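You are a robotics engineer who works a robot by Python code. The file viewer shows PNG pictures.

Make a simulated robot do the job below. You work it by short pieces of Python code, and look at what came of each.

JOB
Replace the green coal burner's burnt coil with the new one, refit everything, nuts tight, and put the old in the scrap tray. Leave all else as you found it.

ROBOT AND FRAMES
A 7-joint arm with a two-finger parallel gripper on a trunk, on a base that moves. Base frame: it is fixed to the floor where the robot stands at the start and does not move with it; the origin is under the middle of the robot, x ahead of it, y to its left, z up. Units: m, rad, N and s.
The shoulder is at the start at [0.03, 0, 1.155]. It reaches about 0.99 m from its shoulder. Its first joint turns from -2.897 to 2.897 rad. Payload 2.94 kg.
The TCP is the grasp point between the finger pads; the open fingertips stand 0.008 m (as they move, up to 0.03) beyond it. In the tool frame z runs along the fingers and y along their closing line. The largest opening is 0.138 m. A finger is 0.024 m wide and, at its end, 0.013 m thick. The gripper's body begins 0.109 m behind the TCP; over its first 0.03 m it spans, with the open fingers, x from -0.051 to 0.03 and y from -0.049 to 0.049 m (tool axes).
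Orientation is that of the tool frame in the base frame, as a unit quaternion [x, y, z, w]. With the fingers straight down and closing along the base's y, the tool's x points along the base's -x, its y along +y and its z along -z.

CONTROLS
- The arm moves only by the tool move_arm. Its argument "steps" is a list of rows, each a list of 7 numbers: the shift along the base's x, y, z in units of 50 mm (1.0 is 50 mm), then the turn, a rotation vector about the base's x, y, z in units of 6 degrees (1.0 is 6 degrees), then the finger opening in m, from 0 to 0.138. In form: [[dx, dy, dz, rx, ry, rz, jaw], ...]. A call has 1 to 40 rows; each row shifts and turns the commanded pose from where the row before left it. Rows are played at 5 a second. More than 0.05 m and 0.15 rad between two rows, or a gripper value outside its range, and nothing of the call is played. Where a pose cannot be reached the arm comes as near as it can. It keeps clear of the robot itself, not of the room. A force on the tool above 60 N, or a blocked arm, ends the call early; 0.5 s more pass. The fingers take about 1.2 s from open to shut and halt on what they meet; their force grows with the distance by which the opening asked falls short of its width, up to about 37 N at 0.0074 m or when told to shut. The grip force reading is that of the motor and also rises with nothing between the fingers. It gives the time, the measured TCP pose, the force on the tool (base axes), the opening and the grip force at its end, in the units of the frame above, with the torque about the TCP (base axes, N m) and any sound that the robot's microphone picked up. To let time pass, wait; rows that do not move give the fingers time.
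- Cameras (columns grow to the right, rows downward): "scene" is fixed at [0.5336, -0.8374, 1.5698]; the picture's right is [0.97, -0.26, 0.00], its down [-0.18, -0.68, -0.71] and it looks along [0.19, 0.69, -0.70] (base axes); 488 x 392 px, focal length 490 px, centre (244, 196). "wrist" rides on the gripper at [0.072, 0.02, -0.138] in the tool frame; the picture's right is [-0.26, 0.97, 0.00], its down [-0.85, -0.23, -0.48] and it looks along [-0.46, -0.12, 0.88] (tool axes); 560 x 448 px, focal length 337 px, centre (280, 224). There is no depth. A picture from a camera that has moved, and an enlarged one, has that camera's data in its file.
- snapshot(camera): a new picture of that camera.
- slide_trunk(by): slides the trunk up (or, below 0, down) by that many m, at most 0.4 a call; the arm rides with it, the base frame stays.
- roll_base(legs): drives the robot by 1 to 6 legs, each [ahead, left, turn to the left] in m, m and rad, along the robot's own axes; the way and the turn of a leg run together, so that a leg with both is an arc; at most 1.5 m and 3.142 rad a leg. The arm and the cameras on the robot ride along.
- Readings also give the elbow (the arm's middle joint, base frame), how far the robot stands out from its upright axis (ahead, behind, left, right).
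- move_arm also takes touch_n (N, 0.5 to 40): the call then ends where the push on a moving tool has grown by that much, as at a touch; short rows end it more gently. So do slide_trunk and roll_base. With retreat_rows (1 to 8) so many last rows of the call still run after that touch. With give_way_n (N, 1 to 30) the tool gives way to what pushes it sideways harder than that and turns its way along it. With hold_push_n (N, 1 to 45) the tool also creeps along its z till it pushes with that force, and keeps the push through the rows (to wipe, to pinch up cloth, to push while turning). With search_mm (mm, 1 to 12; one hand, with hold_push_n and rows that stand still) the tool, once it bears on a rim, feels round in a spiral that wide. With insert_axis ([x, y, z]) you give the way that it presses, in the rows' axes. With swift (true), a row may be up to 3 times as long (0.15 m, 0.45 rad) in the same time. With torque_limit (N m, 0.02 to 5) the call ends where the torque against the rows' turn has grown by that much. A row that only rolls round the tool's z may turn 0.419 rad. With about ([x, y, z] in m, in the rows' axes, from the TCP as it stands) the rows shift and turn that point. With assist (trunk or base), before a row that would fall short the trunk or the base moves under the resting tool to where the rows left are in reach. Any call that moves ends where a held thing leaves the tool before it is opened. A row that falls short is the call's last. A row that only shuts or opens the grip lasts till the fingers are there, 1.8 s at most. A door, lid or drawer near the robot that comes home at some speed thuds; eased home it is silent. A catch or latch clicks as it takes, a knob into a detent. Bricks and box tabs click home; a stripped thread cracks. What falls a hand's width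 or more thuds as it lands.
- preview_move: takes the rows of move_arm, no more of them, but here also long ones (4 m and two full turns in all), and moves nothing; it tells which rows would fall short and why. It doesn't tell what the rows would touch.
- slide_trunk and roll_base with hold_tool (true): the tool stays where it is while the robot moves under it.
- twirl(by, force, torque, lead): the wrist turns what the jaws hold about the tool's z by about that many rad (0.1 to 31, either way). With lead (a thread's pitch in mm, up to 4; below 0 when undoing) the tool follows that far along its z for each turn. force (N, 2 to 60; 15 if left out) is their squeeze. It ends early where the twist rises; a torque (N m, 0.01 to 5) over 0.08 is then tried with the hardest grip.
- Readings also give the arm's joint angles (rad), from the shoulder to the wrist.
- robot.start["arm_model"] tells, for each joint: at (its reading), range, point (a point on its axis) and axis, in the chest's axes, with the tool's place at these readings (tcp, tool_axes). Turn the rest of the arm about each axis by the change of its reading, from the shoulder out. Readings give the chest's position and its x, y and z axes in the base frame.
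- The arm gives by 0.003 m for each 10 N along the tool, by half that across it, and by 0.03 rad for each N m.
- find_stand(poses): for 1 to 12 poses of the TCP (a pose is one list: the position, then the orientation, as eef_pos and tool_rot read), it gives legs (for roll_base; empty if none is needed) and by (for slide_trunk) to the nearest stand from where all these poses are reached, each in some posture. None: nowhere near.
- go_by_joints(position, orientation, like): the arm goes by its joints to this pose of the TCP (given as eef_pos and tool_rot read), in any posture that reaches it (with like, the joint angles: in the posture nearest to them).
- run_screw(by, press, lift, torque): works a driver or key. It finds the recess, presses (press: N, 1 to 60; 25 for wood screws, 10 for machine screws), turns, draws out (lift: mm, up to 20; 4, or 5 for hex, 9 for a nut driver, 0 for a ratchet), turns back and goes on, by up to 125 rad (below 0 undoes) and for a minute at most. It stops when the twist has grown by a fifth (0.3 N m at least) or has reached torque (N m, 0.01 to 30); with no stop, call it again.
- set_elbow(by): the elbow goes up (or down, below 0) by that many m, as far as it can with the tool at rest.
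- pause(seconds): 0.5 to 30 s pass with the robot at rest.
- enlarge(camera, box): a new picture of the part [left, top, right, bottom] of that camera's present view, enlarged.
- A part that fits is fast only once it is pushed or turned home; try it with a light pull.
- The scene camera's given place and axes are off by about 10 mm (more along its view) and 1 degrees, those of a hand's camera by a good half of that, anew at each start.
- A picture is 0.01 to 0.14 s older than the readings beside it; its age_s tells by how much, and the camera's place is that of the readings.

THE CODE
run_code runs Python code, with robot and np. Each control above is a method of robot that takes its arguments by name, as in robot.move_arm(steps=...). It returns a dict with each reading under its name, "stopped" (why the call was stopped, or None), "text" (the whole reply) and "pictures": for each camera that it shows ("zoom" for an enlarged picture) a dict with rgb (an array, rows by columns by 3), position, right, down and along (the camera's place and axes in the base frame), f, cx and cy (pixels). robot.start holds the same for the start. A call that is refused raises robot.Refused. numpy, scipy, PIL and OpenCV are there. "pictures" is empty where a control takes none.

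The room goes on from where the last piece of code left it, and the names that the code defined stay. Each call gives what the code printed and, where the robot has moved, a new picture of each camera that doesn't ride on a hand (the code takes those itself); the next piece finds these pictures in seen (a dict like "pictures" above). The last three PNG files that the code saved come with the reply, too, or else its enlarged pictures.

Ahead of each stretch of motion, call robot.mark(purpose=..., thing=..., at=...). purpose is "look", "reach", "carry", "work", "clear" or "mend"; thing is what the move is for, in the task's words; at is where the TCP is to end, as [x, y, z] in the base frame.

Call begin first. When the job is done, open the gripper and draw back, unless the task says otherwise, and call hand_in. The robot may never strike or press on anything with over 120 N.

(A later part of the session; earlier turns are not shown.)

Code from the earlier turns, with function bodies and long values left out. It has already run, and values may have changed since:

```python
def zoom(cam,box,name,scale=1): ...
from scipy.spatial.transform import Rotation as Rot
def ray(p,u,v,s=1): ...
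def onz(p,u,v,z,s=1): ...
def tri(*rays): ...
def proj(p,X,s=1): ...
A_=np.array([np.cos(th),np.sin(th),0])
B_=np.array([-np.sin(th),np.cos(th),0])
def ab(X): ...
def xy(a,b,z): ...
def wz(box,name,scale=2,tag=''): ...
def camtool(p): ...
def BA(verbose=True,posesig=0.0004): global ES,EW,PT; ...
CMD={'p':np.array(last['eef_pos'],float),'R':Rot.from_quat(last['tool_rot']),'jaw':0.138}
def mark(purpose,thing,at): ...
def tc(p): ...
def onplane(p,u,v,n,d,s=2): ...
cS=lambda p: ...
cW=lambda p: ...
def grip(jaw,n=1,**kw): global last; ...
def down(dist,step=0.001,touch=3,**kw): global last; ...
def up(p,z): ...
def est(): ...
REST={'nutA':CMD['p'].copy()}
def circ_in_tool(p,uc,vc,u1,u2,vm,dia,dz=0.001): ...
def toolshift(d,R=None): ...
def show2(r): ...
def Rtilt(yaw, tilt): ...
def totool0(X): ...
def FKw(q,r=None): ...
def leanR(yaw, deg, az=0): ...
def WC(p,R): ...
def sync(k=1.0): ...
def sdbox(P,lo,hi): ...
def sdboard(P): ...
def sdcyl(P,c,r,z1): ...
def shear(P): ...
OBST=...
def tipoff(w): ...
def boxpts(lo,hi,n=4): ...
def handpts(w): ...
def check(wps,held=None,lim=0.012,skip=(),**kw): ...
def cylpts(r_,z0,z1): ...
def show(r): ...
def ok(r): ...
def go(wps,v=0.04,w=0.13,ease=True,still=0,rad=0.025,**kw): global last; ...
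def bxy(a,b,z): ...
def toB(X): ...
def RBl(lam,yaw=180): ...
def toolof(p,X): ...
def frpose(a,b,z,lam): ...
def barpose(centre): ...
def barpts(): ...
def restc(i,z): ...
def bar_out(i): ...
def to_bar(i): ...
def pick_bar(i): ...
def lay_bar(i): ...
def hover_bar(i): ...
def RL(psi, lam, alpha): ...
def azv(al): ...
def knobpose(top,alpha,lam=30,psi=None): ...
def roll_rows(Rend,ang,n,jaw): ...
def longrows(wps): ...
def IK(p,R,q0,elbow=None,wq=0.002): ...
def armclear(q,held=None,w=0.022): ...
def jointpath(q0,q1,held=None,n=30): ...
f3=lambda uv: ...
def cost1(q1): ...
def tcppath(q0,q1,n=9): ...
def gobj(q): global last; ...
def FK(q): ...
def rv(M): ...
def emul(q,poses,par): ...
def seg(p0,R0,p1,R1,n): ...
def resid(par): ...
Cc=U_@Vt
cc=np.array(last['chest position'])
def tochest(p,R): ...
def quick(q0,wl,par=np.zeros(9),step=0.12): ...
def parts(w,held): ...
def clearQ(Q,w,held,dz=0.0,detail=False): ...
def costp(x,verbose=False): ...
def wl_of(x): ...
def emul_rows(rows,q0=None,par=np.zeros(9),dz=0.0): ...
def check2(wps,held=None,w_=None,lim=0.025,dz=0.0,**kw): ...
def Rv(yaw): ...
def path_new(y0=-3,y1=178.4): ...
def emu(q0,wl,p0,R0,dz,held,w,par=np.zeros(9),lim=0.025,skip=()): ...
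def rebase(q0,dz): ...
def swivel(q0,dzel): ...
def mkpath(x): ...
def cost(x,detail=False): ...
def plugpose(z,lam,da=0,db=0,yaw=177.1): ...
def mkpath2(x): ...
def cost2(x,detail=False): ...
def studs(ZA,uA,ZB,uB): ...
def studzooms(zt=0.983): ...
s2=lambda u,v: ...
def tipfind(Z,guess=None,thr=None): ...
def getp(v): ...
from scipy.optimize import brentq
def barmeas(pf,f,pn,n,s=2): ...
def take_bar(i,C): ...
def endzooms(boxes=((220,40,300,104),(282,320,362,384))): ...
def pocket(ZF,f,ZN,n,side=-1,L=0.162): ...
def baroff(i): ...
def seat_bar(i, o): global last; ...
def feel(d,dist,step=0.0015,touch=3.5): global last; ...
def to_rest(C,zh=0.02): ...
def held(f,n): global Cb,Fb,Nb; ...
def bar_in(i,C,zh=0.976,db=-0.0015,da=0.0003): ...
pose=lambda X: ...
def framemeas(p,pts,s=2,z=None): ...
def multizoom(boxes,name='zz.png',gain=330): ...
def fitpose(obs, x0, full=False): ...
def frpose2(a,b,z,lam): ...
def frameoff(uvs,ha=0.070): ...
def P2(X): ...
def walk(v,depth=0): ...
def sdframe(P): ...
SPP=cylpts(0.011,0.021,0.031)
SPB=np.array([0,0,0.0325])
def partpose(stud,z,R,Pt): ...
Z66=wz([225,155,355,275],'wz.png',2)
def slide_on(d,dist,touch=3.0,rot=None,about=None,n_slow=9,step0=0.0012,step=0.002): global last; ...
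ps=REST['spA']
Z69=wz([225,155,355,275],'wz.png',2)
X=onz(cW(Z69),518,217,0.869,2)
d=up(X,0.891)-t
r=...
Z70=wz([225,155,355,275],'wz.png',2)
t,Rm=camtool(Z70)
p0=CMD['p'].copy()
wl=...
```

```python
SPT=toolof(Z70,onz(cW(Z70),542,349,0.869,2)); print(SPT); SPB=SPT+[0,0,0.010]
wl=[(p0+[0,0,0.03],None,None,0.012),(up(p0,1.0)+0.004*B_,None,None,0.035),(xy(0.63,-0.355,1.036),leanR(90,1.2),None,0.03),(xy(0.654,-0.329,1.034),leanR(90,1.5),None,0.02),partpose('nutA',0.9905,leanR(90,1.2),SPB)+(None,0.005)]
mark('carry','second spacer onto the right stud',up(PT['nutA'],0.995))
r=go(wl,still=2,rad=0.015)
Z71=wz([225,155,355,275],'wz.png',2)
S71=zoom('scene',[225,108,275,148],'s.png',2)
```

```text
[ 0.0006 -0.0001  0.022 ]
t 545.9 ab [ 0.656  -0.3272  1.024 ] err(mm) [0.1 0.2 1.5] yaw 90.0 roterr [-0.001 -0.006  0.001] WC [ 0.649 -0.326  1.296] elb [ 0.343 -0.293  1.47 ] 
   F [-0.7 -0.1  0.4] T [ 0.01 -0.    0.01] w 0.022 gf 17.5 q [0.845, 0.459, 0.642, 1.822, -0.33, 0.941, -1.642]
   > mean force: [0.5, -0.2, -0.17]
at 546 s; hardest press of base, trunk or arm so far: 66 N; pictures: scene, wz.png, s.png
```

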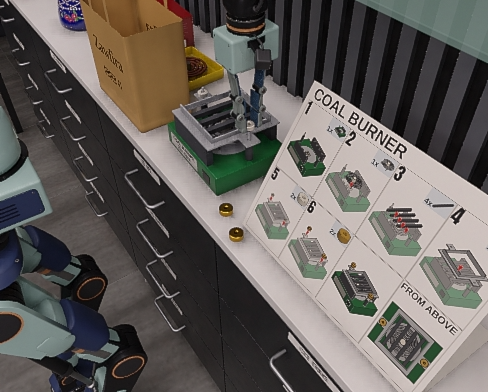

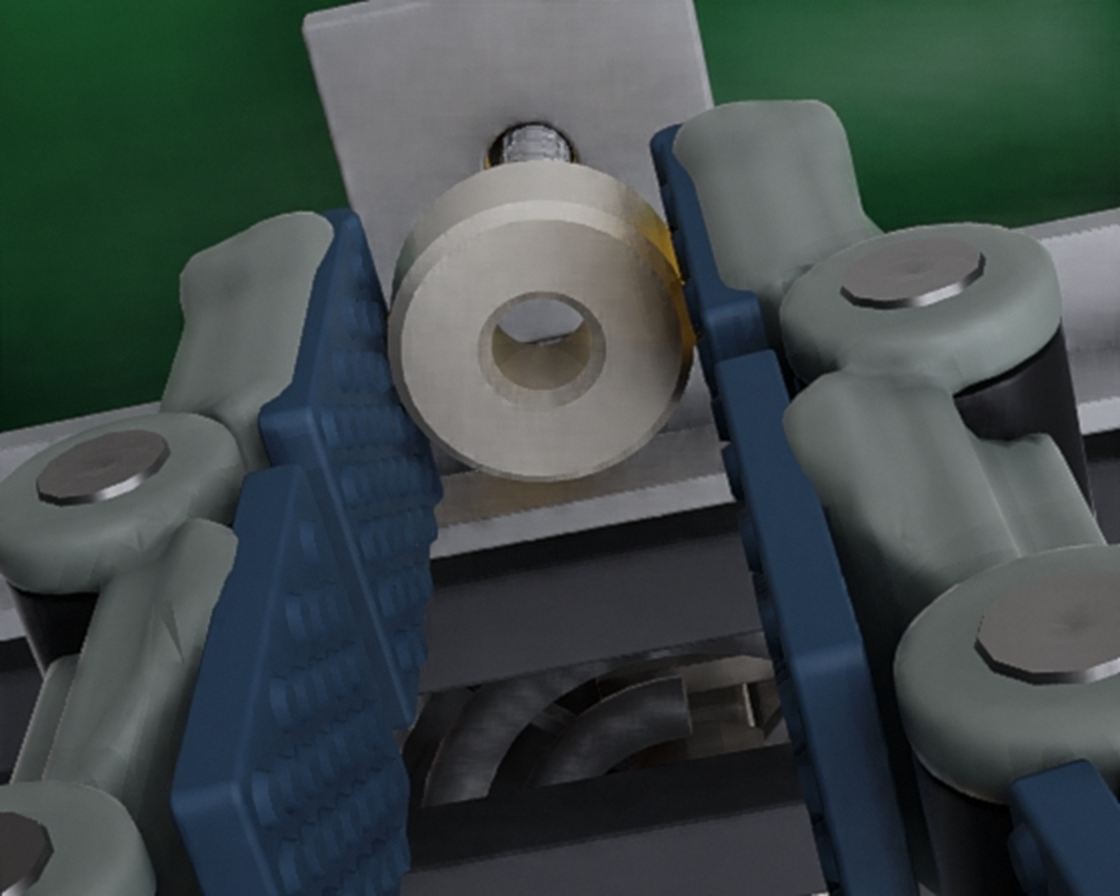

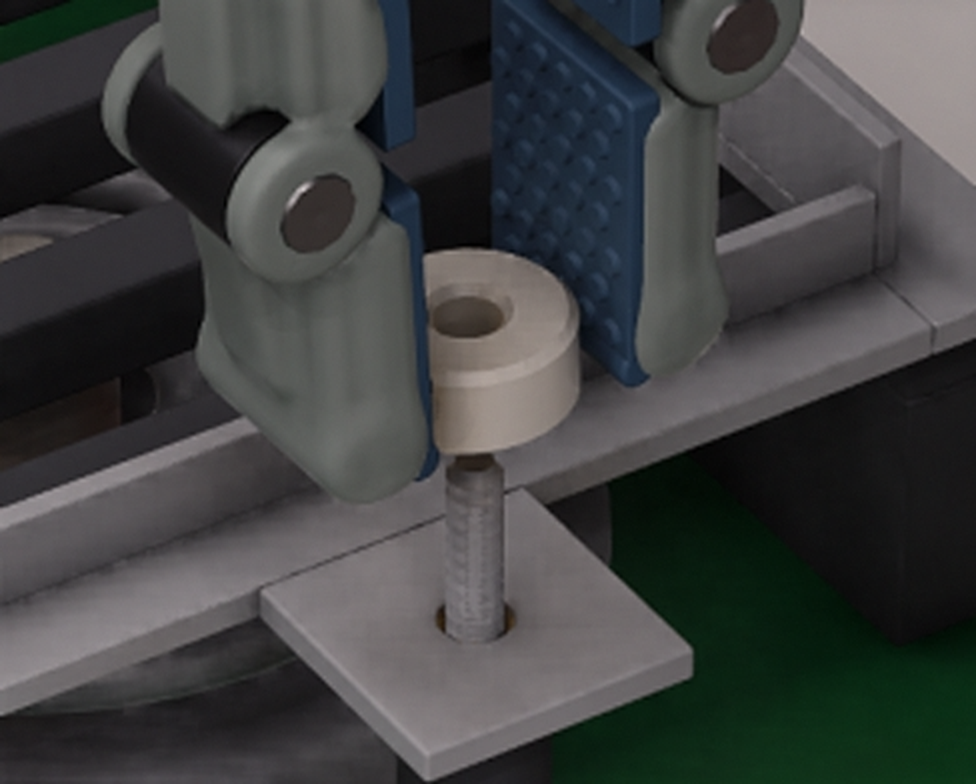

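```python
Xs,res=tri(ray(cW(Z71),542,349,2),ray(cS(S71),467,311,2)); print('spacer top',ab(Xs),res,'tool',np.round(toolof(Z71,Xs)*1e3,1))
Xb,res=tri(ray(cW(Z71),535,165,2),ray(cS(S71),474,621,2)); print('stud base',ab(Xb),res)
t,Rm=camtool(Z71); Xbot=Xs+Rm[:,2]*0.010; o=Xb-Xbot; print('bottom',ab(Xbot),'off',np.round(ab(o)*1e3,1))
print('scene only: tip',ab(onz(cS(S71),475,458,0.9835,2)))
SPT=toolof(Z71,Xs)
if np.hypot(o[0],o[1])<0.0025:
    r=slide_on(0.85*np.array([o[0],o[1],0]),0.032,touch=4.5,rot=B_*np.radians(0.8),about=SPT+[0,0,0.008])
    Z72=wz([225,155,355,275],'wz.png',2); t,Rm=camtool(Z72); print('spacer top',ab(t+Rm@SPT))
    S72=zoom('scene',[225,108,275,148],'s.png',2)
```

```text
spacer top [ 0.6559 -0.3273  1.0021] [0.0005, 0.0005] tool [ 0.6 -0.5 22.9]
stud base [ 0.657  -0.3268  0.9629] [0.0006, 0.0006]
bottom [ 0.6562 -0.3273  0.9921] off [  0.9   0.5 -29.2]
scene only: tip [ 0.6574 -0.3275  0.9835]
t 550.7 ab [ 0.6563 -0.3252  0.9959] err(mm) [-0.8  1.7  4.2] yaw 90.0 roterr [-0.001 -0.002  0.001] WC [ 0.654 -0.325  1.268] elb [ 0.359 -0.302  1.453] 
   F [ 0.2 -0.1  0.8] T [0.   0.01 0.01] w 0.022 gf 17.3 q [0.81, 0.517, 0.613, 1.827, -0.367, 0.906, -1.611]
   > stopped in row 21: the force on the tool changed by as much as was asked; the commanded pose now lies on the row's line, as far along as the tool got
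spacer top [ 0.6574 -0.3281  0.9721]
at 551 s; hardest press of base, trunk or arm so far: 66 N; pictures: scene, wz.png, s.png
```

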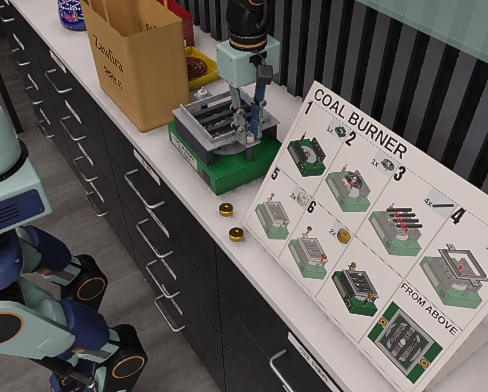

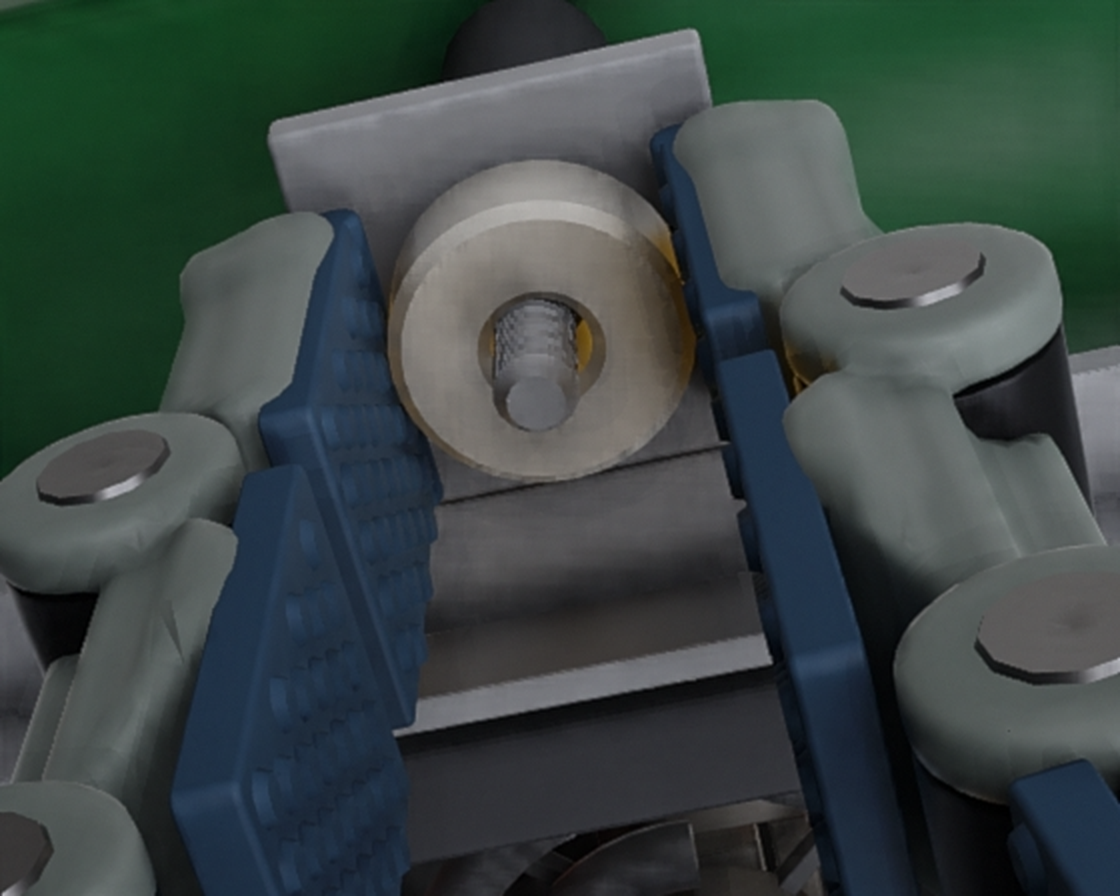

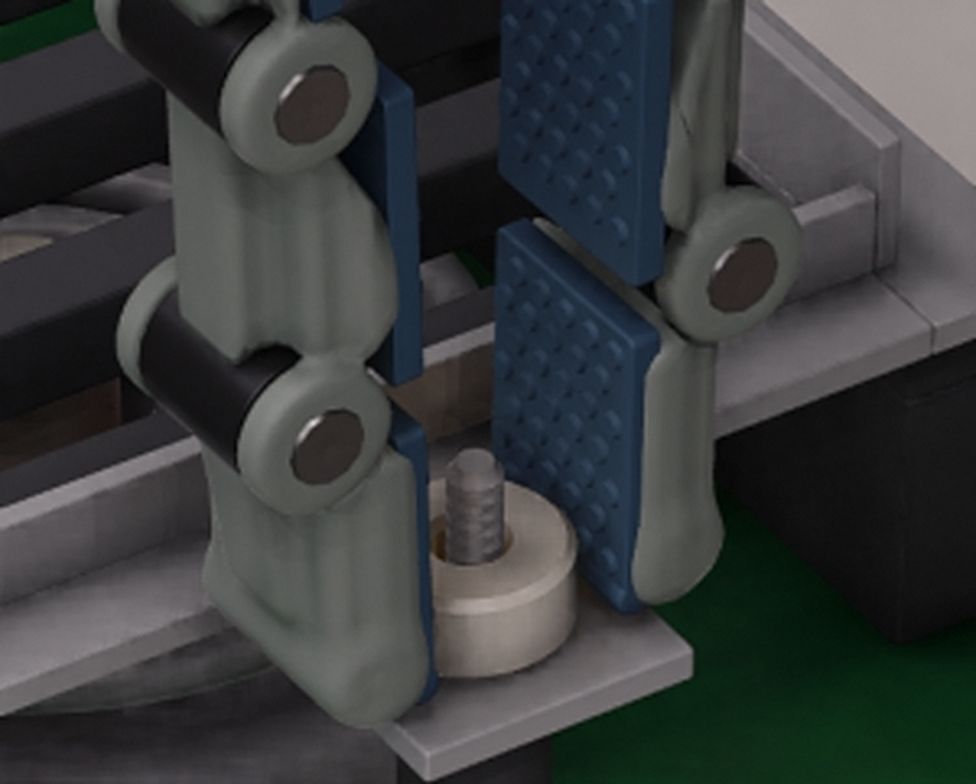

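```python
OBST['spA']=lambda P:sdcyl(P,[0.6566,-0.328],0.011,0.973)
p0=CMD['p'].copy(); pn=REST['nutB']; print(ab(pn))
wl=[(p0+[0,0,0.028]-0.0005*A_,leanR(90,1.2),0.032,0.012),(xy(0.61,-0.36,1.028),Rv(90),0.036,0.03),(up(pn,0.99),Rv(90),0.04,0.03),(up(pn,0.918),Rv(90),0.04,0.02)]
rows=check2(wl,None,0.04,lim=0.02)
Q=emul_rows(rows)
NUTP=cylpts(0.014,0.019,0.037)
for de in (0,0.01,0.02,0.03):
    q=swivel(Q[-1],de) if de else Q[-1]; print(de,np.round(q,2),np.round(ab(Cc@FK(q)[0][3]+cc),3))
    wl2=[(up(pn,1.0),Rv(90)),(xy(0.6,-0.33,1.04),leanR(90,1)),(xy(0.65,-0.145,1.04),leanR(90,3)),(xy(0.661,-0.14,1.025),leanR(90,2.5))]
    Q2=emu(q,wl2,None,None,0,NUTP,0.028,lim=0.0)
```

```text
[ 0.5629 -0.386   0.8939]
11 rows q [ 0.98  0.54  0.52  2.08 -0.44  0.63 -1.74] elb [ 0.337 -0.333  1.454] minq2 0.39 dq 0.03 {'fore-shelf': (11, 1), 'link7-shelf': (18, 1), 'WC-shelf': (11, 1), 'finger-studA': (10, 3), 'finger-frame': (9, 0), 'finger-spA': (8, 0)}
11 rows q [ 0.98  0.54  0.52  2.08 -0.44  0.63 -1.74] elb [ 0.337 -0.333  1.454] minq2 0.39 dq 0.03 {'fore-shelf': (11, 1), 'link7-shelf': (18, 1), 'WC-shelf': (11, 1), 'finger-studA': (10, 3), 'finger-frame': (9, 0), 'finger-spA': (8, 0)}
every row is in reach
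0 [ 0.98  0.54  0.52  2.08 -0.44  0.63 -1.74] [ 0.337 -0.333  1.454]
  q [ 0.53  0.42  0.73  1.92 -0.36  0.89 -1.2 ] elb [ 0.363 -0.234  1.479] qmin [ 0.5  0.3  0.6  1.9 -0.4  0.7 -1.9] qmax [ 1.1  0.5  0.8  2.1 -0.2  0.9 -1.2] dq 0.08 15 {}
0.01 [ 0.54  0.48 -0.    2.08  0.    0.58 -2.12] [ 0.375 -0.27   1.463]
  q [ 0.07  0.33  0.17  1.92 -0.08  0.85 -1.44] elb [ 0.357 -0.174  1.489] qmin [ 0.1  0.2 -0.   1.9 -0.1  0.7 -2.1] qmax [ 0.5  0.4  0.2  2.1  0.   0.9 -1.4] dq 0.07 15 {}
0.02 [ 0.54  0.48 -0.    2.08  0.    0.58 -2.12] [ 0.375 -0.27   1.463]
  q [ 0.07  0.33  0.17  1.92 -0.08  0.85 -1.44] elb [ 0.357 -0.174  1.489] qmin [ 0.1  0.2 -0.   1.9 -0.1  0.7 -2.1] qmax [ 0.5  0.4  0.2  2.1  0.   0.9 -1.4] dq 0.07 15 {}
0.03 [ 0.54  0.48 -0.    2.08  0.    0.58 -2.12] [ 0.375 -0.27   1.463]
  q [ 0.07  0.33  0.17  1.92 -0.08  0.85 -1.44] elb [ 0.357 -0.174  1.489] qmin [ 0.1  0.2 -0.   1.9 -0.1  0.7 -2.1] qmax [ 0.5  0.4  0.2  2.1  0.   0.9 -1.4] dq 0.07 15 {}
at 551 s; hardest press of base, trunk or arm so far: 66 N; pictures: scene
```

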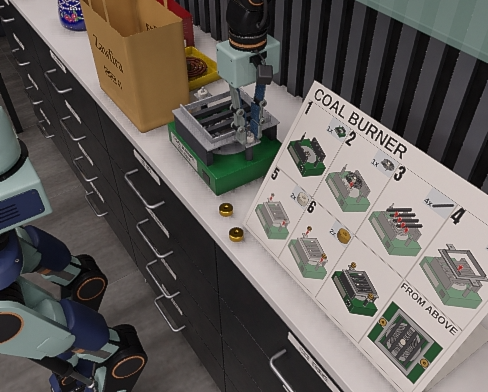

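```python
mark('clear','second spacer, fitted',p0+[0,0,0.028])
r=grip(0.032)
mark('reach','nut for the left stud',pn)
r=go(wl,still=1); CMD['w']=0.04
Z73=wz([225,155,355,275],'wz.png',2)
S73=zoom('scene',[200,100,300,180],'s.png',2)
```

```text
t 551.2 ab [ 0.6561 -0.3267  0.995 ] err(mm) [-1.   0.2 -0.3] yaw 90.0 roterr [-0.001 -0.002  0.001] WC [ 0.654 -0.326  1.267] elb [ 0.359 -0.299  1.456] 
   F [0.3 0.3 0.1] T [ 0.03 -0.01  0.01] w 0.0322 gf 0.0 q [0.813, 0.517, 0.613, 1.827, -0.367, 0.906, -1.613]
   > mean force: [0.22, 0.05, -0.02]
t 554.0 ab [ 0.5632 -0.3849  0.916 ] err(mm) [ 0.3  1.1 -2. ] yaw 90.0 roterr [ 0.002 -0.001  0.001] WC [ 0.563 -0.385  1.188] elb [ 0.339 -0.331  1.45 ] 
   F [-0.6  1.4  0. ] T [ 0.    0.   -0.01] w 0.0404 gf 0.1 q [0.965, 0.531, 0.506, 2.077, -0.424, 0.632, -1.751]
at 554 s; hardest press of base, trunk or arm so far: 66 N; pictures: scene, wz.png, s.png
```

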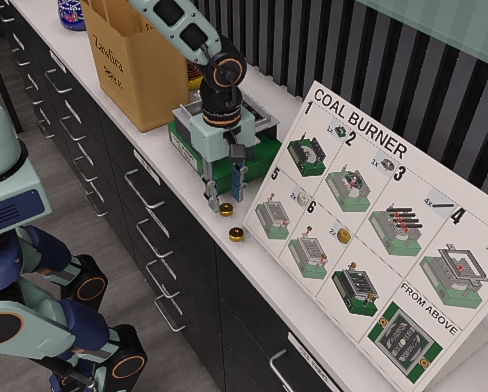

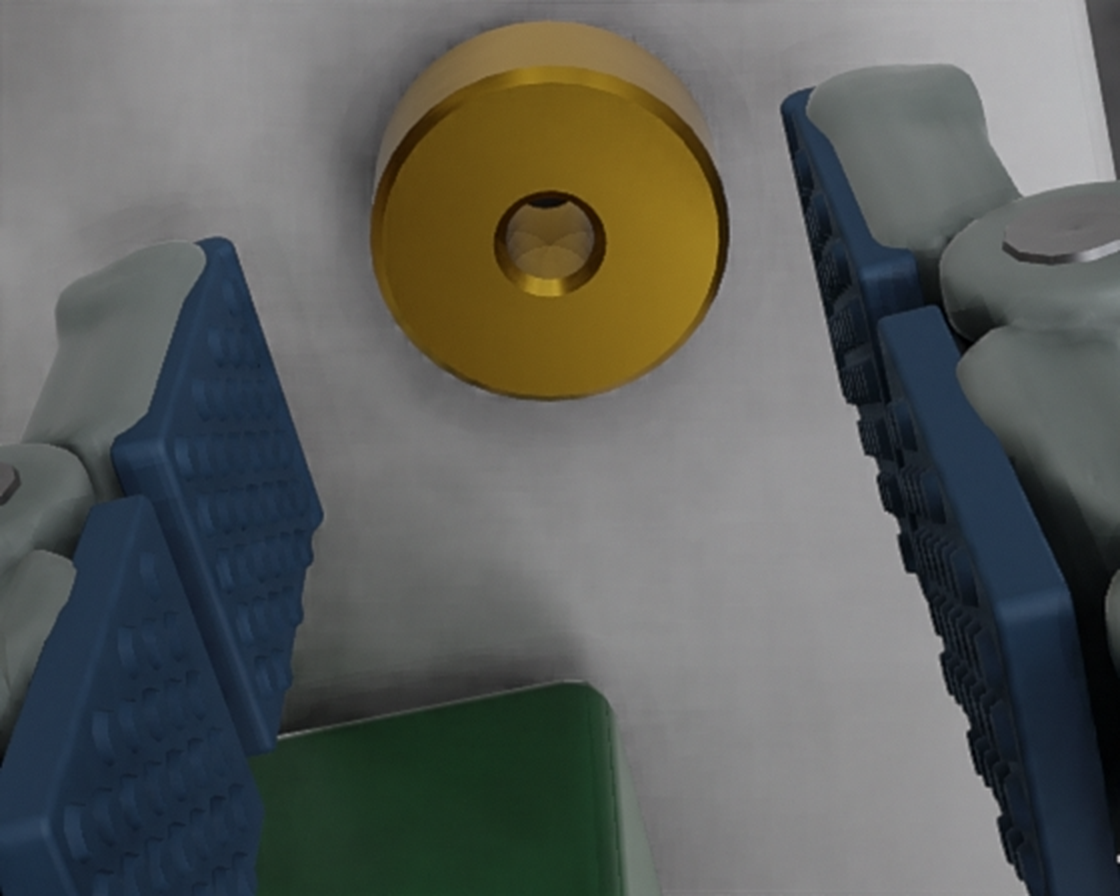

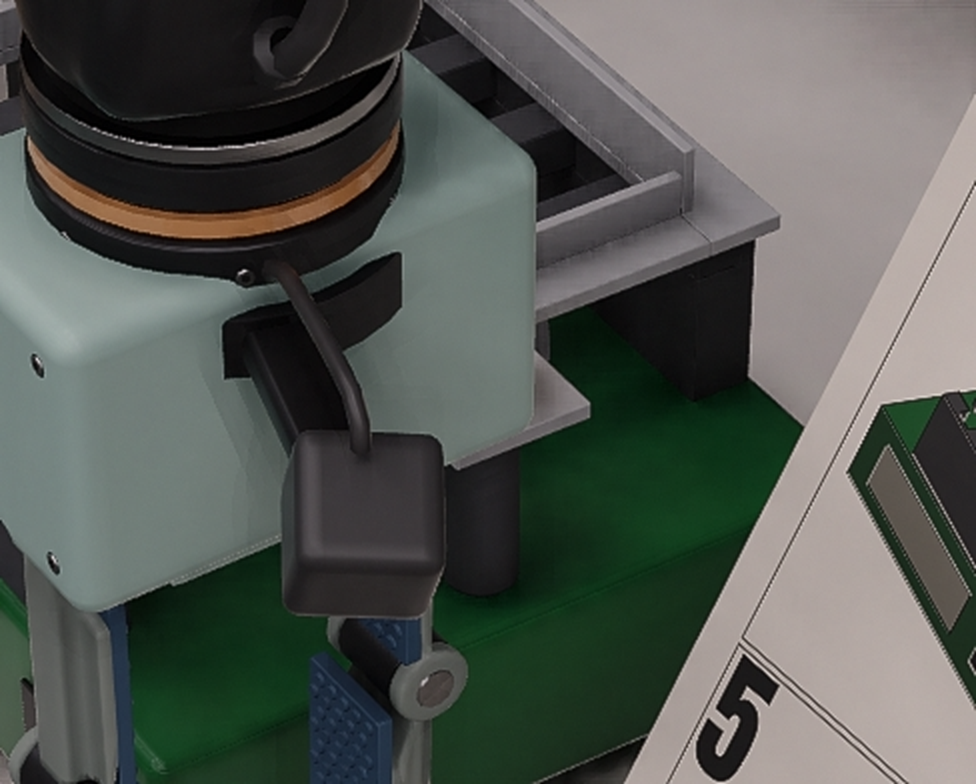

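```python
Xn=onz(cW(Z73),550,243,0.877,2); t,Rm=camtool(Z73); print(ab(Xn),ab(t),np.round(toolof(Z73,Xn)*1e3,1))
r=robot.set_elbow(by=0.02); last=r; show(r)
Z74=wz([225,155,355,275],'wz.png',2); print(ab(camtool(Z74)[0]))
```

```text
[ 0.5625 -0.3859  0.877 ] [ 0.5636 -0.3843  0.9157] [ 1.7  1.2 38.7]
t 555.0 ab [ 0.5633 -0.3846  0.9163] err(mm) [ 0.4  1.4 -1.7] yaw 90.0 roterr [ 0.002 -0.001  0.001] WC [ 0.563 -0.385  1.188] elb [ 0.353 -0.308  1.458] 
   F [-0.4  0.4  0.3] T [0. 0. 0.] w 0.0404 gf 0.1 q [0.803, 0.496, 0.309, 2.079, -0.253, 0.602, -1.899]
[ 0.5637 -0.3842  0.916 ]
at 555 s; hardest press of base, trunk or arm so far: 66 N; pictures: scene, wz.png
```

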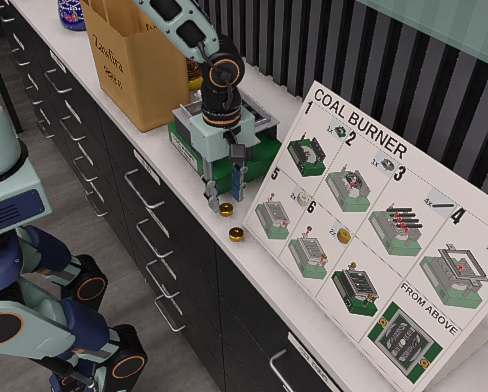

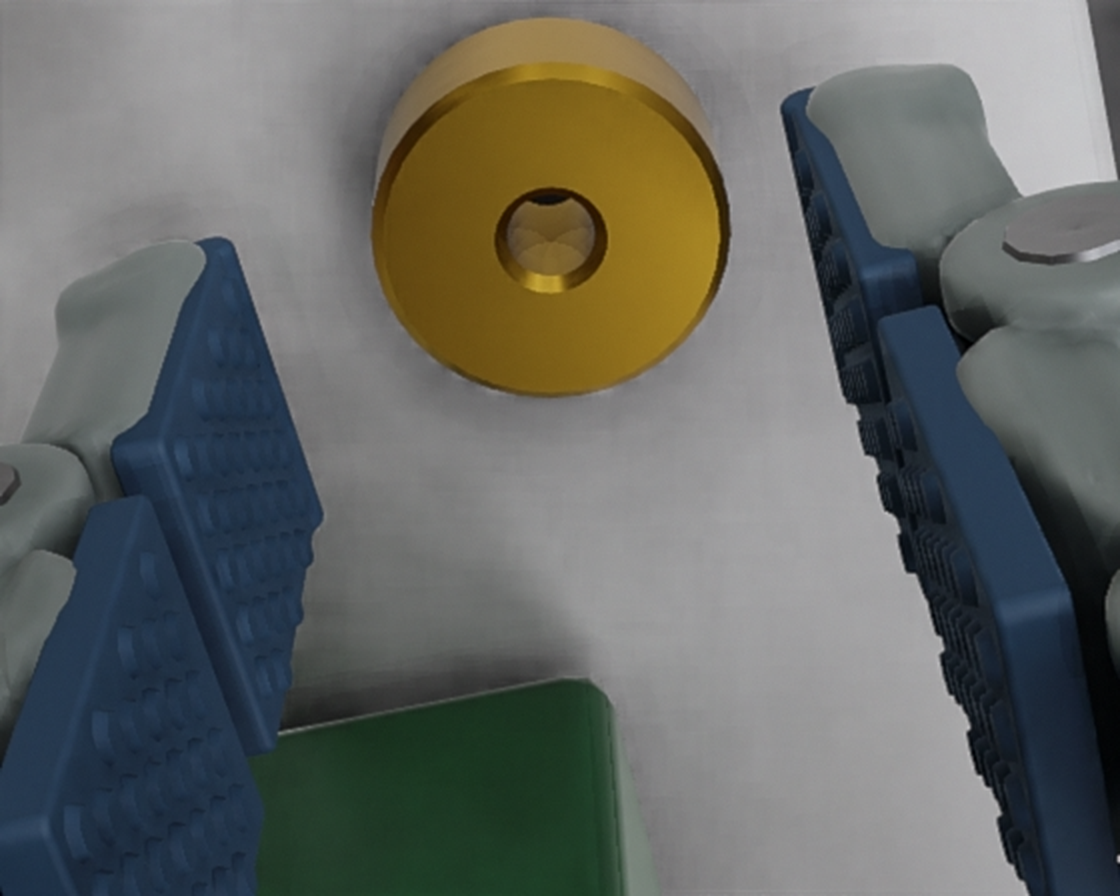

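```python
Xn=onz(cW(Z74),551.5,239.5,0.877,2); t,Rm=camtool(Z74)
d=up(Xn,0.896)-t; print(ab(d))
r=go([(CMD['p']+d*[0.9,0.9,0.45],None,0.038,0.007),(CMD['p']+d*[0.9,0.9,1],None,0.036,0.007)],still=1)
Z75=wz([225,155,355,275],'wz.png',2); t,Rm=camtool(Z75); print(ab(t))
print([np.round(proj(tc(Z75),[0,0,dd],2),1) for dd in (0.017,0.018,0.019,0.020,0.021)])
```

```text
[-0.0013 -0.0017 -0.02  ]
t 555.9 ab [ 0.5604 -0.3871  0.8955] err(mm) [-1.4  0.4 -2.5] yaw 90.0 roterr [ 0.002 -0.001  0.001] WC [ 0.56  -0.387  1.167] elb [ 0.362 -0.313  1.449] 
   F [0.2 0.2 0. ] T [-0.01  0.03 -0.03] w 0.036 gf 0.1 q [0.794, 0.539, 0.29, 2.084, -0.278, 0.555, -1.885]
[ 0.5619 -0.388   0.8966]
[array([546.5, 386.2]), array([546.2, 380.1]), array([545.9, 374.1]), array([545.6, 368.1]), array([545.3, 362.2])]
at 556 s; hardest press of base, trunk or arm so far: 66 N; pictures: scene, wz.png
```

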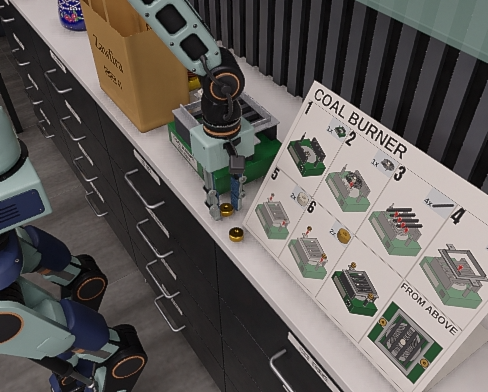

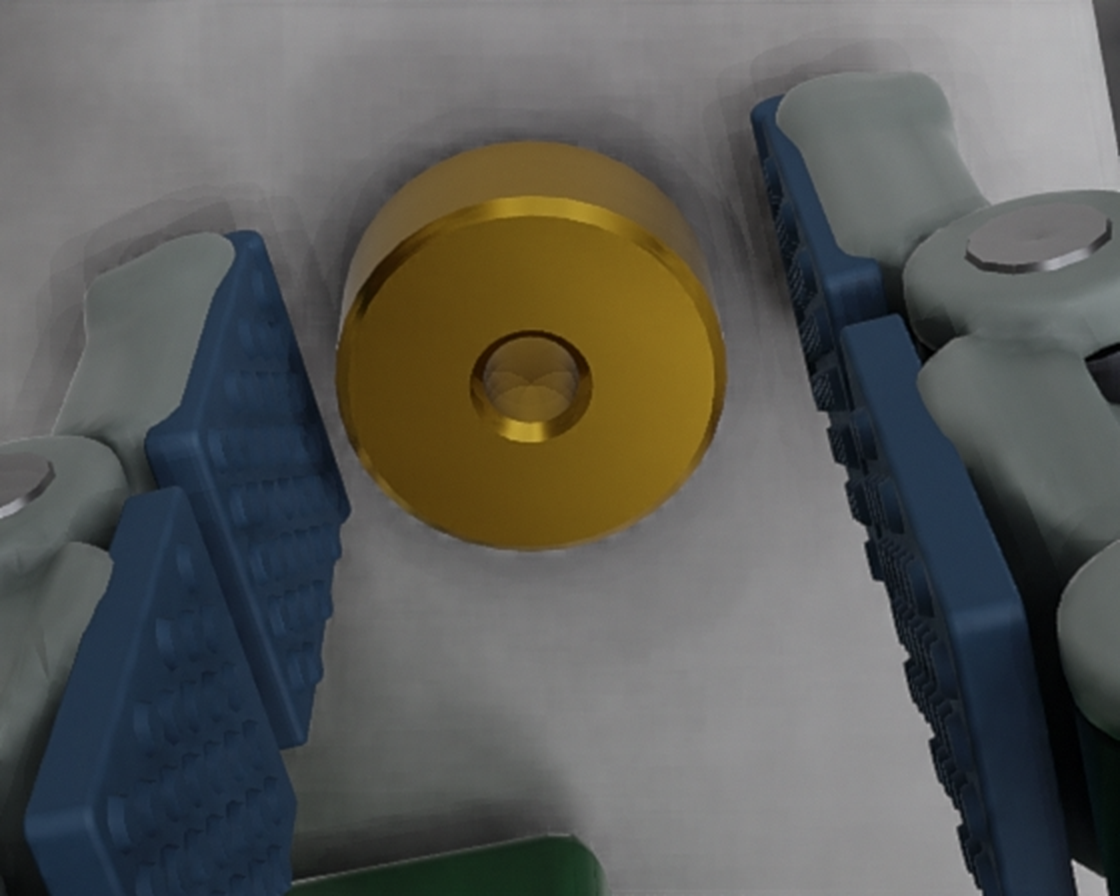

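```python
def nut_in_tool(Z,uv,width):
    c=tc(Z)
    def at(dd): 
        o,dr=ray(c,*uv,2); return o+dr*(dd-o[2])/dr[2]
    def wd(dd):
        C=at(dd); U=np.array([proj(c,C+[0.014*np.cos(a),0.014*np.sin(a),0.001],2)[0] for a in np.linspace(0,2*np.pi,90)]); return U.max()-U.min()
    dd=brentq(lambda x:wd(x)-width,0.0,0.08); print('nut in tool',np.round(at(dd)*1e3,2),'alt',[np.round(at(x)*1e3,1) for x in (0.018,0.019)]); return at(dd)
nut_in_tool(Z75,(531.5,386),391); nut_in_tool(Z74,(551.5,239.5),359)
```

```text
nut in tool [-1.29 -1.36 20.42] alt [array([-0.2, -1.1, 18. ]), array([-0.6, -1.2, 19. ])]
nut in tool [ 1.29  1.22 40.34] alt [array([10.2,  2.9, 18. ]), array([ 9.8,  2.9, 19. ])]
at 556 s; hardest press of base, trunk or arm so far: 66 N; pictures: none, as the robot has not moved
```

```python
d=xy(0.0008,0.0004,0)
r=robot.move_arm(steps=[list(d/0.05)+[0,0,0,0.036],[0,0,0,0,0,0,0.036],[0,0,0,0,0,0,0.0225],[0,0,0,0,0,0,0.0225]]); last=r; CMD['p']=CMD['p']+d; CMD['jaw']=0.0225; CMD['w']=0.028; show(r)
Z76=wz([225,155,355,275],'wz.png',2); t,Rm=camtool(Z76); print(ab(t))
```

```text
t 557.3 ab [ 0.5624 -0.3857  0.8958] err(mm) [-0.2  1.4 -2.2] yaw 90.0 roterr [ 0.002 -0.001  0.001] WC [ 0.562 -0.386  1.168] elb [ 0.362 -0.313  1.447] 
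   F [-0.1  0.   0.5] T [ 0.01 -0.    0.01] w 0.0274 gf 21.6 q [0.789, 0.539, 0.29, 2.084, -0.278, 0.553, -1.88]
   > mean force: [-0.05, 0.11, 0.02]
[ 0.5626 -0.3871  0.8965]
at 557 s; hardest press of base, trunk or arm so far: 66 N; pictures: scene, wz.png
```

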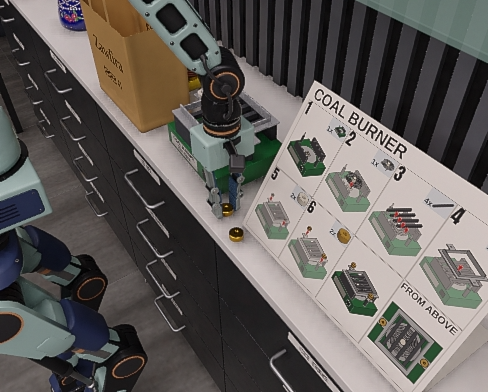

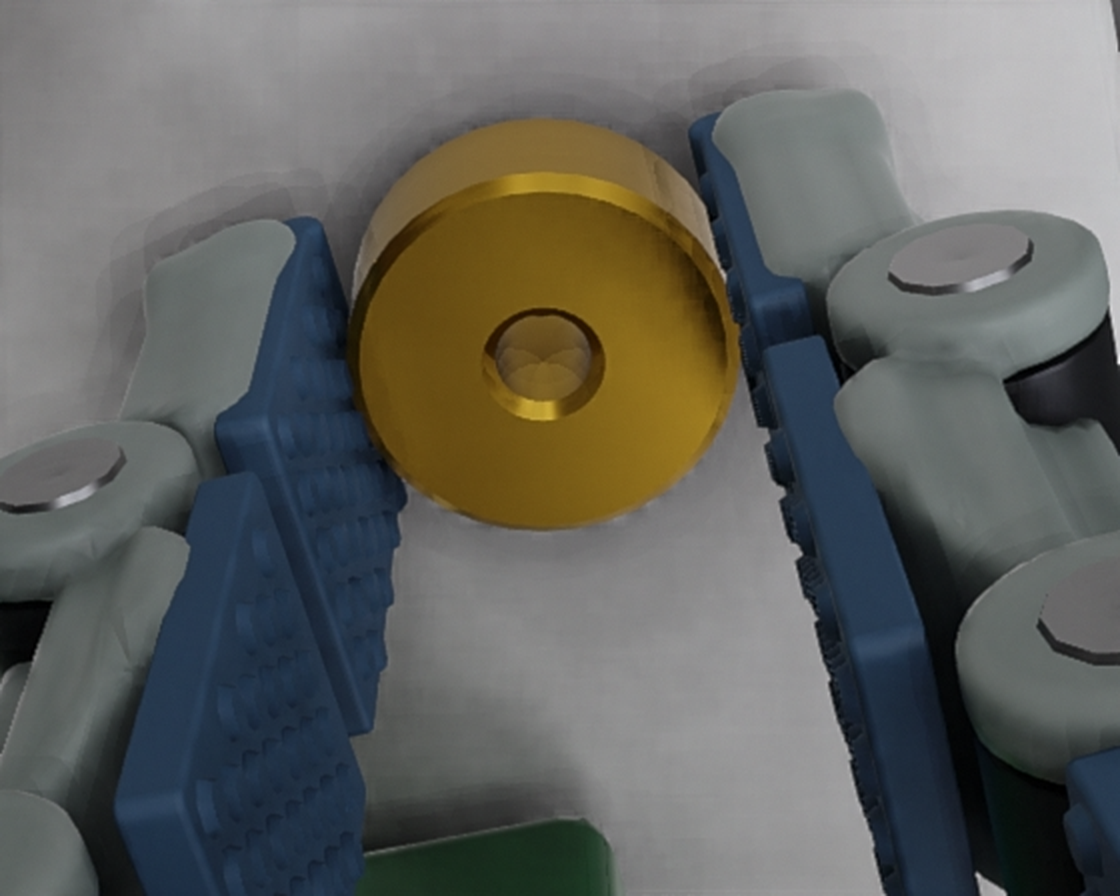

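```python
NT=np.array([0.0004,0,0.0197]); NB=NT+[0,0,0.018]
NUTP=cylpts(0.014,0.0197,0.0377)
p0=CMD['p'].copy()
wl=[(p0+[0,0,0.03],None,None,0.012),(up(p0,1.005),None,None,0.035),(xy(0.585,-0.33,1.045),leanR(90,0.8),None,0.04),(xy(0.652,-0.148,1.042),leanR(90,3.2),None,0.04),partpose('nutB',0.991,leanR(90,2.6),NB)+(None,0.005)]
rows=check2(wl,NUTP,0.028,lim=0.02,rad=0.02)
mark('carry','nut onto the left stud',up(PT['nutB'],1.02))
r=go(wl,still=2,rad=0.02)
Z77=wz([225,155,355,275],'wz.png',2)
S77=zoom('scene',[180,66,230,106],'s.png',2)
```

```text
17 rows q [ 0.37  0.36  0.53  1.92 -0.24  0.88 -1.3 ] elb [ 0.357 -0.209  1.486] minq2 0.23 dq 0.05 {'fore-shelf': (11, 16), 'link7-shelf': (15, 16), 'WC-shelf': (11, 16), 'held-studB': (5, 16), 'finger-studB': (17, 16), 'held-counter': (6, 0), 'finger-counter': (14, 0), 'held-frame': (18, 16), 'held-spB': (18, 16)}
17 rows q [ 0.47  0.39  0.65  1.92 -0.31  0.89 -1.25] elb [ 0.359 -0.222  1.483] minq2 0.24 dq 0.06 {'fore-shelf': (11, 16), 'link7-shelf': (15, 16), 'WC-shelf': (11, 16), 'held-studB': (5, 16), 'finger-studB': (17, 16), 'held-counter': (6, 0), 'finger-counter': (14, 0), 'held-frame': (18, 16), 'held-spB': (18, 16)}
every row is in reach
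t 561.2 ab [ 0.6624 -0.1394  1.0276] err(mm) [ 2.   0.2 -1.1] yaw 89.7 roterr [ 0.001 -0.008 -0.005] WC [ 0.648 -0.139  1.299] elb [ 0.357 -0.205  1.481] 
   F [-0.2 -0.2 -0.7] T [ 0.02  0.02 -0.01] w 0.0274 gf 21.0 q [0.36, 0.356, 0.517, 1.916, -0.237, 0.874, -1.302]
   > mean force: [0.51, 0.92, -0.87]
at 561 s; hardest press of base, trunk or arm so far: 66 N; pictures: scene, wz.png, s.png
```

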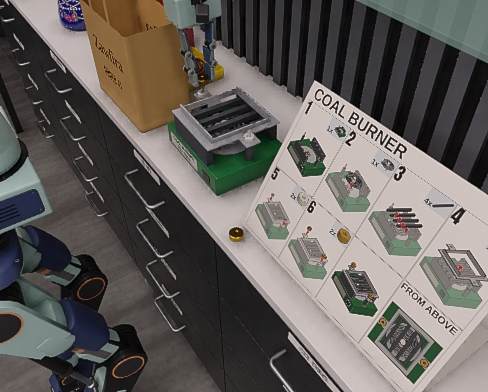

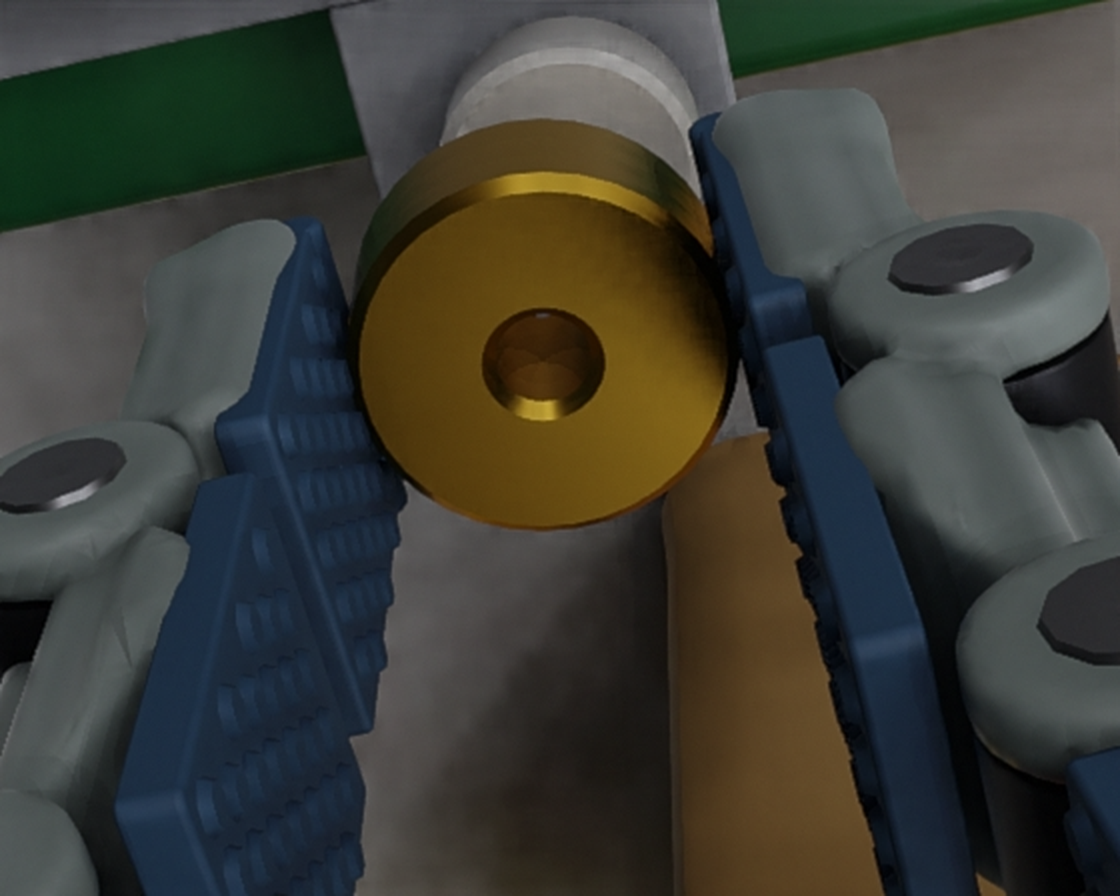

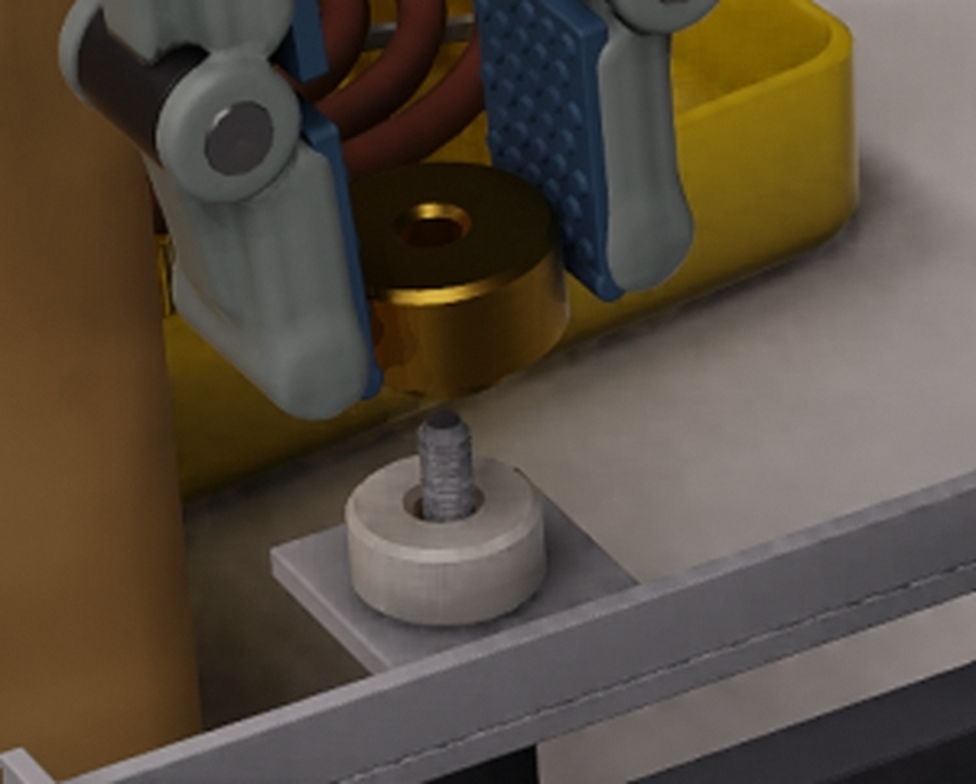

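```python
def shifted(Z,dv):
    c=dict(cW(Z)); c['position']=np.array(c['position'])+dv; return c
ref=onz(cW(Z66),319,25,0.9636,2); now=onz(cW(Z77),331,9,0.9636,2); dv=ref-now; print('pose shift',ab(dv))
Xs,res=tri(ray(shifted(Z77,dv),544,364,2),ray(cS(S77),433,225,2)); print('nut top',ab(Xs),res,'tool',np.round(toolof(Z77,Xs-dv)*1e3,1))
t,Rm=camtool(Z77); Xbot=Xs+Rm[:,2]*0.018; STB=xy(0.6616,-0.1401,0.9836)
print('bottom',ab(Xbot),'off',np.round(ab(STB-Xbot)*1e3,1),'axis',ab(Rm[:,2]),'scene tip',ab(onz(cS(S77),443,419,0.9836,2)))
```

```text
pose shift [-0.0008 -0.001   0.    ]
nut top [ 0.6619 -0.1405  1.0084] [0.0, 0.0] tool [ 0.6  0.  19.5]
bottom [ 0.6629 -0.1405  0.9904] off [-1.3  0.4 -6.8] axis [ 0.0525 -0.0007 -0.9986] scene tip [ 0.6617 -0.1399  0.9836]
at 561 s; hardest press of base, trunk or arm so far: 66 N; pictures: none, as the robot has not moved
```

```python
R2=Rot.from_rotvec(B_*np.radians(0.8))*CMD['R']
pb=CMD['p']+CMD['R'].apply(NB)+xy(-0.0010,0.0003,-0.0045)
r=go([(pb-R2.apply(NB),R2,None,0.0015)],still=1)
Z78=wz([225,155,355,275],'wz.png',2)
S78=zoom('scene',[180,66,230,106],'s.png',2)
```

```text
t 562.3 ab [ 0.6613 -0.1381  1.0218] err(mm) [ 1.5  1.2 -2.4] yaw 89.7 roterr [-0.001  0.001 -0.005] WC [ 0.653 -0.138  1.294] elb [ 0.359 -0.209  1.478] 
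   F [-0.4  0.4 -1.4] T [0.04 0.03 0.  ] w 0.0274 gf 21.4 q [0.353, 0.375, 0.517, 1.906, -0.239, 0.89, -1.297]
at 562 s; hardest press of base, trunk or arm so far: 66 N; pictures: scene, wz.png, s.png
```

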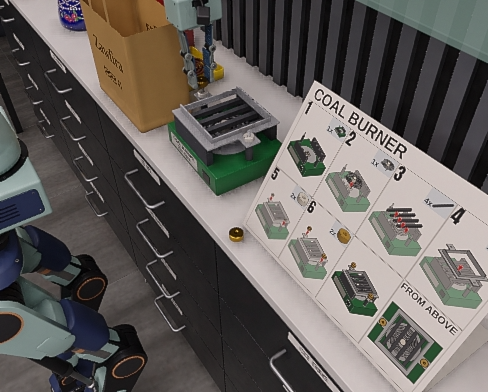

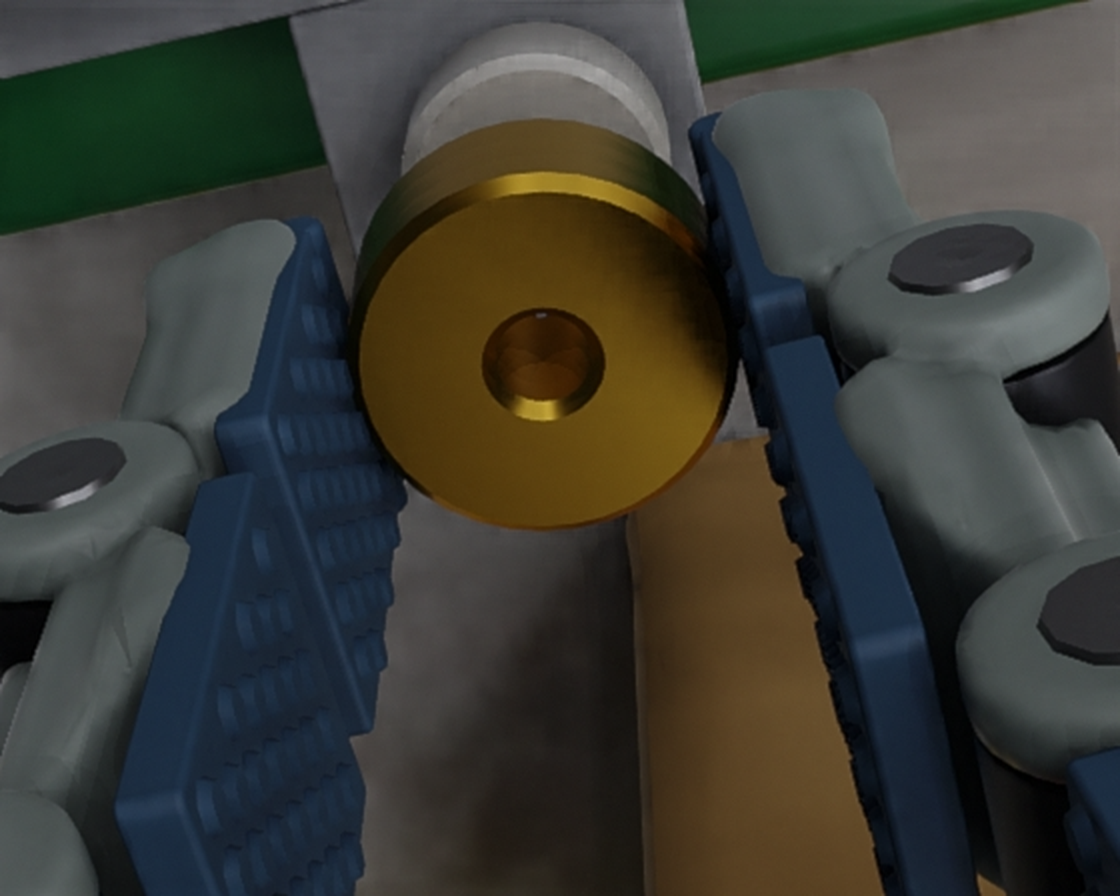

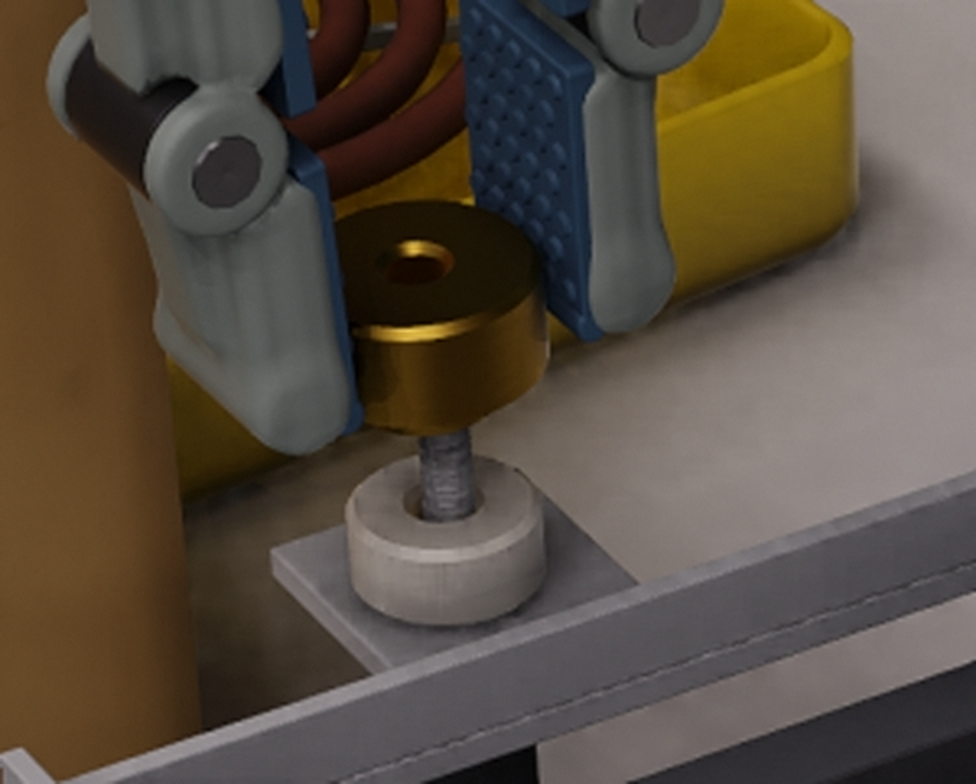

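```python
def nutoff(Z,uvtab,S,uvs,ref,ST,uvn=(544,364)):
    dv=ref-onz(cW(Z),*uvtab,ref[2],2)
    Xs,res=tri(ray(shifted(Z,dv),*uvn,2),ray(cS(S),*uvs,2))
    t,Rm=camtool(Z); Xbot=Xs+Rm[:,2]*0.018; o=ST-Xbot
    print('shift',ab(dv),'top',ab(Xs),res,'tool',np.round(toolof(Z,Xs-dv)*1e3,1),'off',np.round(ab(o)*1e3,1),'axis',ab(Rm[:,2])); return o
o=nutoff(Z78,(289,17),S78,(416,261),ref,STB)
```

```text
shift [-0.0005 -0.0003  0.    ] top [ 0.6601 -0.1391  1.0038] [0.0001, 0.0001] tool [ 0.5 -0.  19.6] off [ 0.9 -1.  -2.2] axis [ 0.0322  0.0028 -0.9995]
at 562 s; hardest press of base, trunk or arm so far: 66 N; pictures: none, as the robot has not moved
```

```python
r=slide_on(xy(0.0005,-0.0005,0),0.012,touch=5,n_slow=12,step0=0.001)
Z79=wz([225,155,355,275],'wz.png',2); t,Rm=camtool(Z79); print('nut bottom',ab(t+Rm@NB))
S79=zoom('scene',[180,66,230,106],'s.png',2)
```

```text
t 565.3 ab [ 0.661  -0.1397  1.0144] err(mm) [0.6 0.1 2.2] yaw 89.9 roterr [ 0.004 -0.002 -0.002] WC [ 0.652 -0.14   1.286] elb [ 0.365 -0.209  1.478] 
   F [ 3.   1.6 -1.2] T [-0.04  0.01 -0.04] w 0.0274 gf 21.6 q [0.351, 0.386, 0.51, 1.916, -0.246, 0.866, -1.295]
   > stopped in row 12: the force on the tool changed by as much as was asked; the commanded pose now lies on the row's line, as far along as the tool got
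nut bottom [ 0.6621 -0.1406  0.9775]
at 565 s; hardest press of base, trunk or arm so far: 66 N; pictures: scene, wz.png, s.png
```

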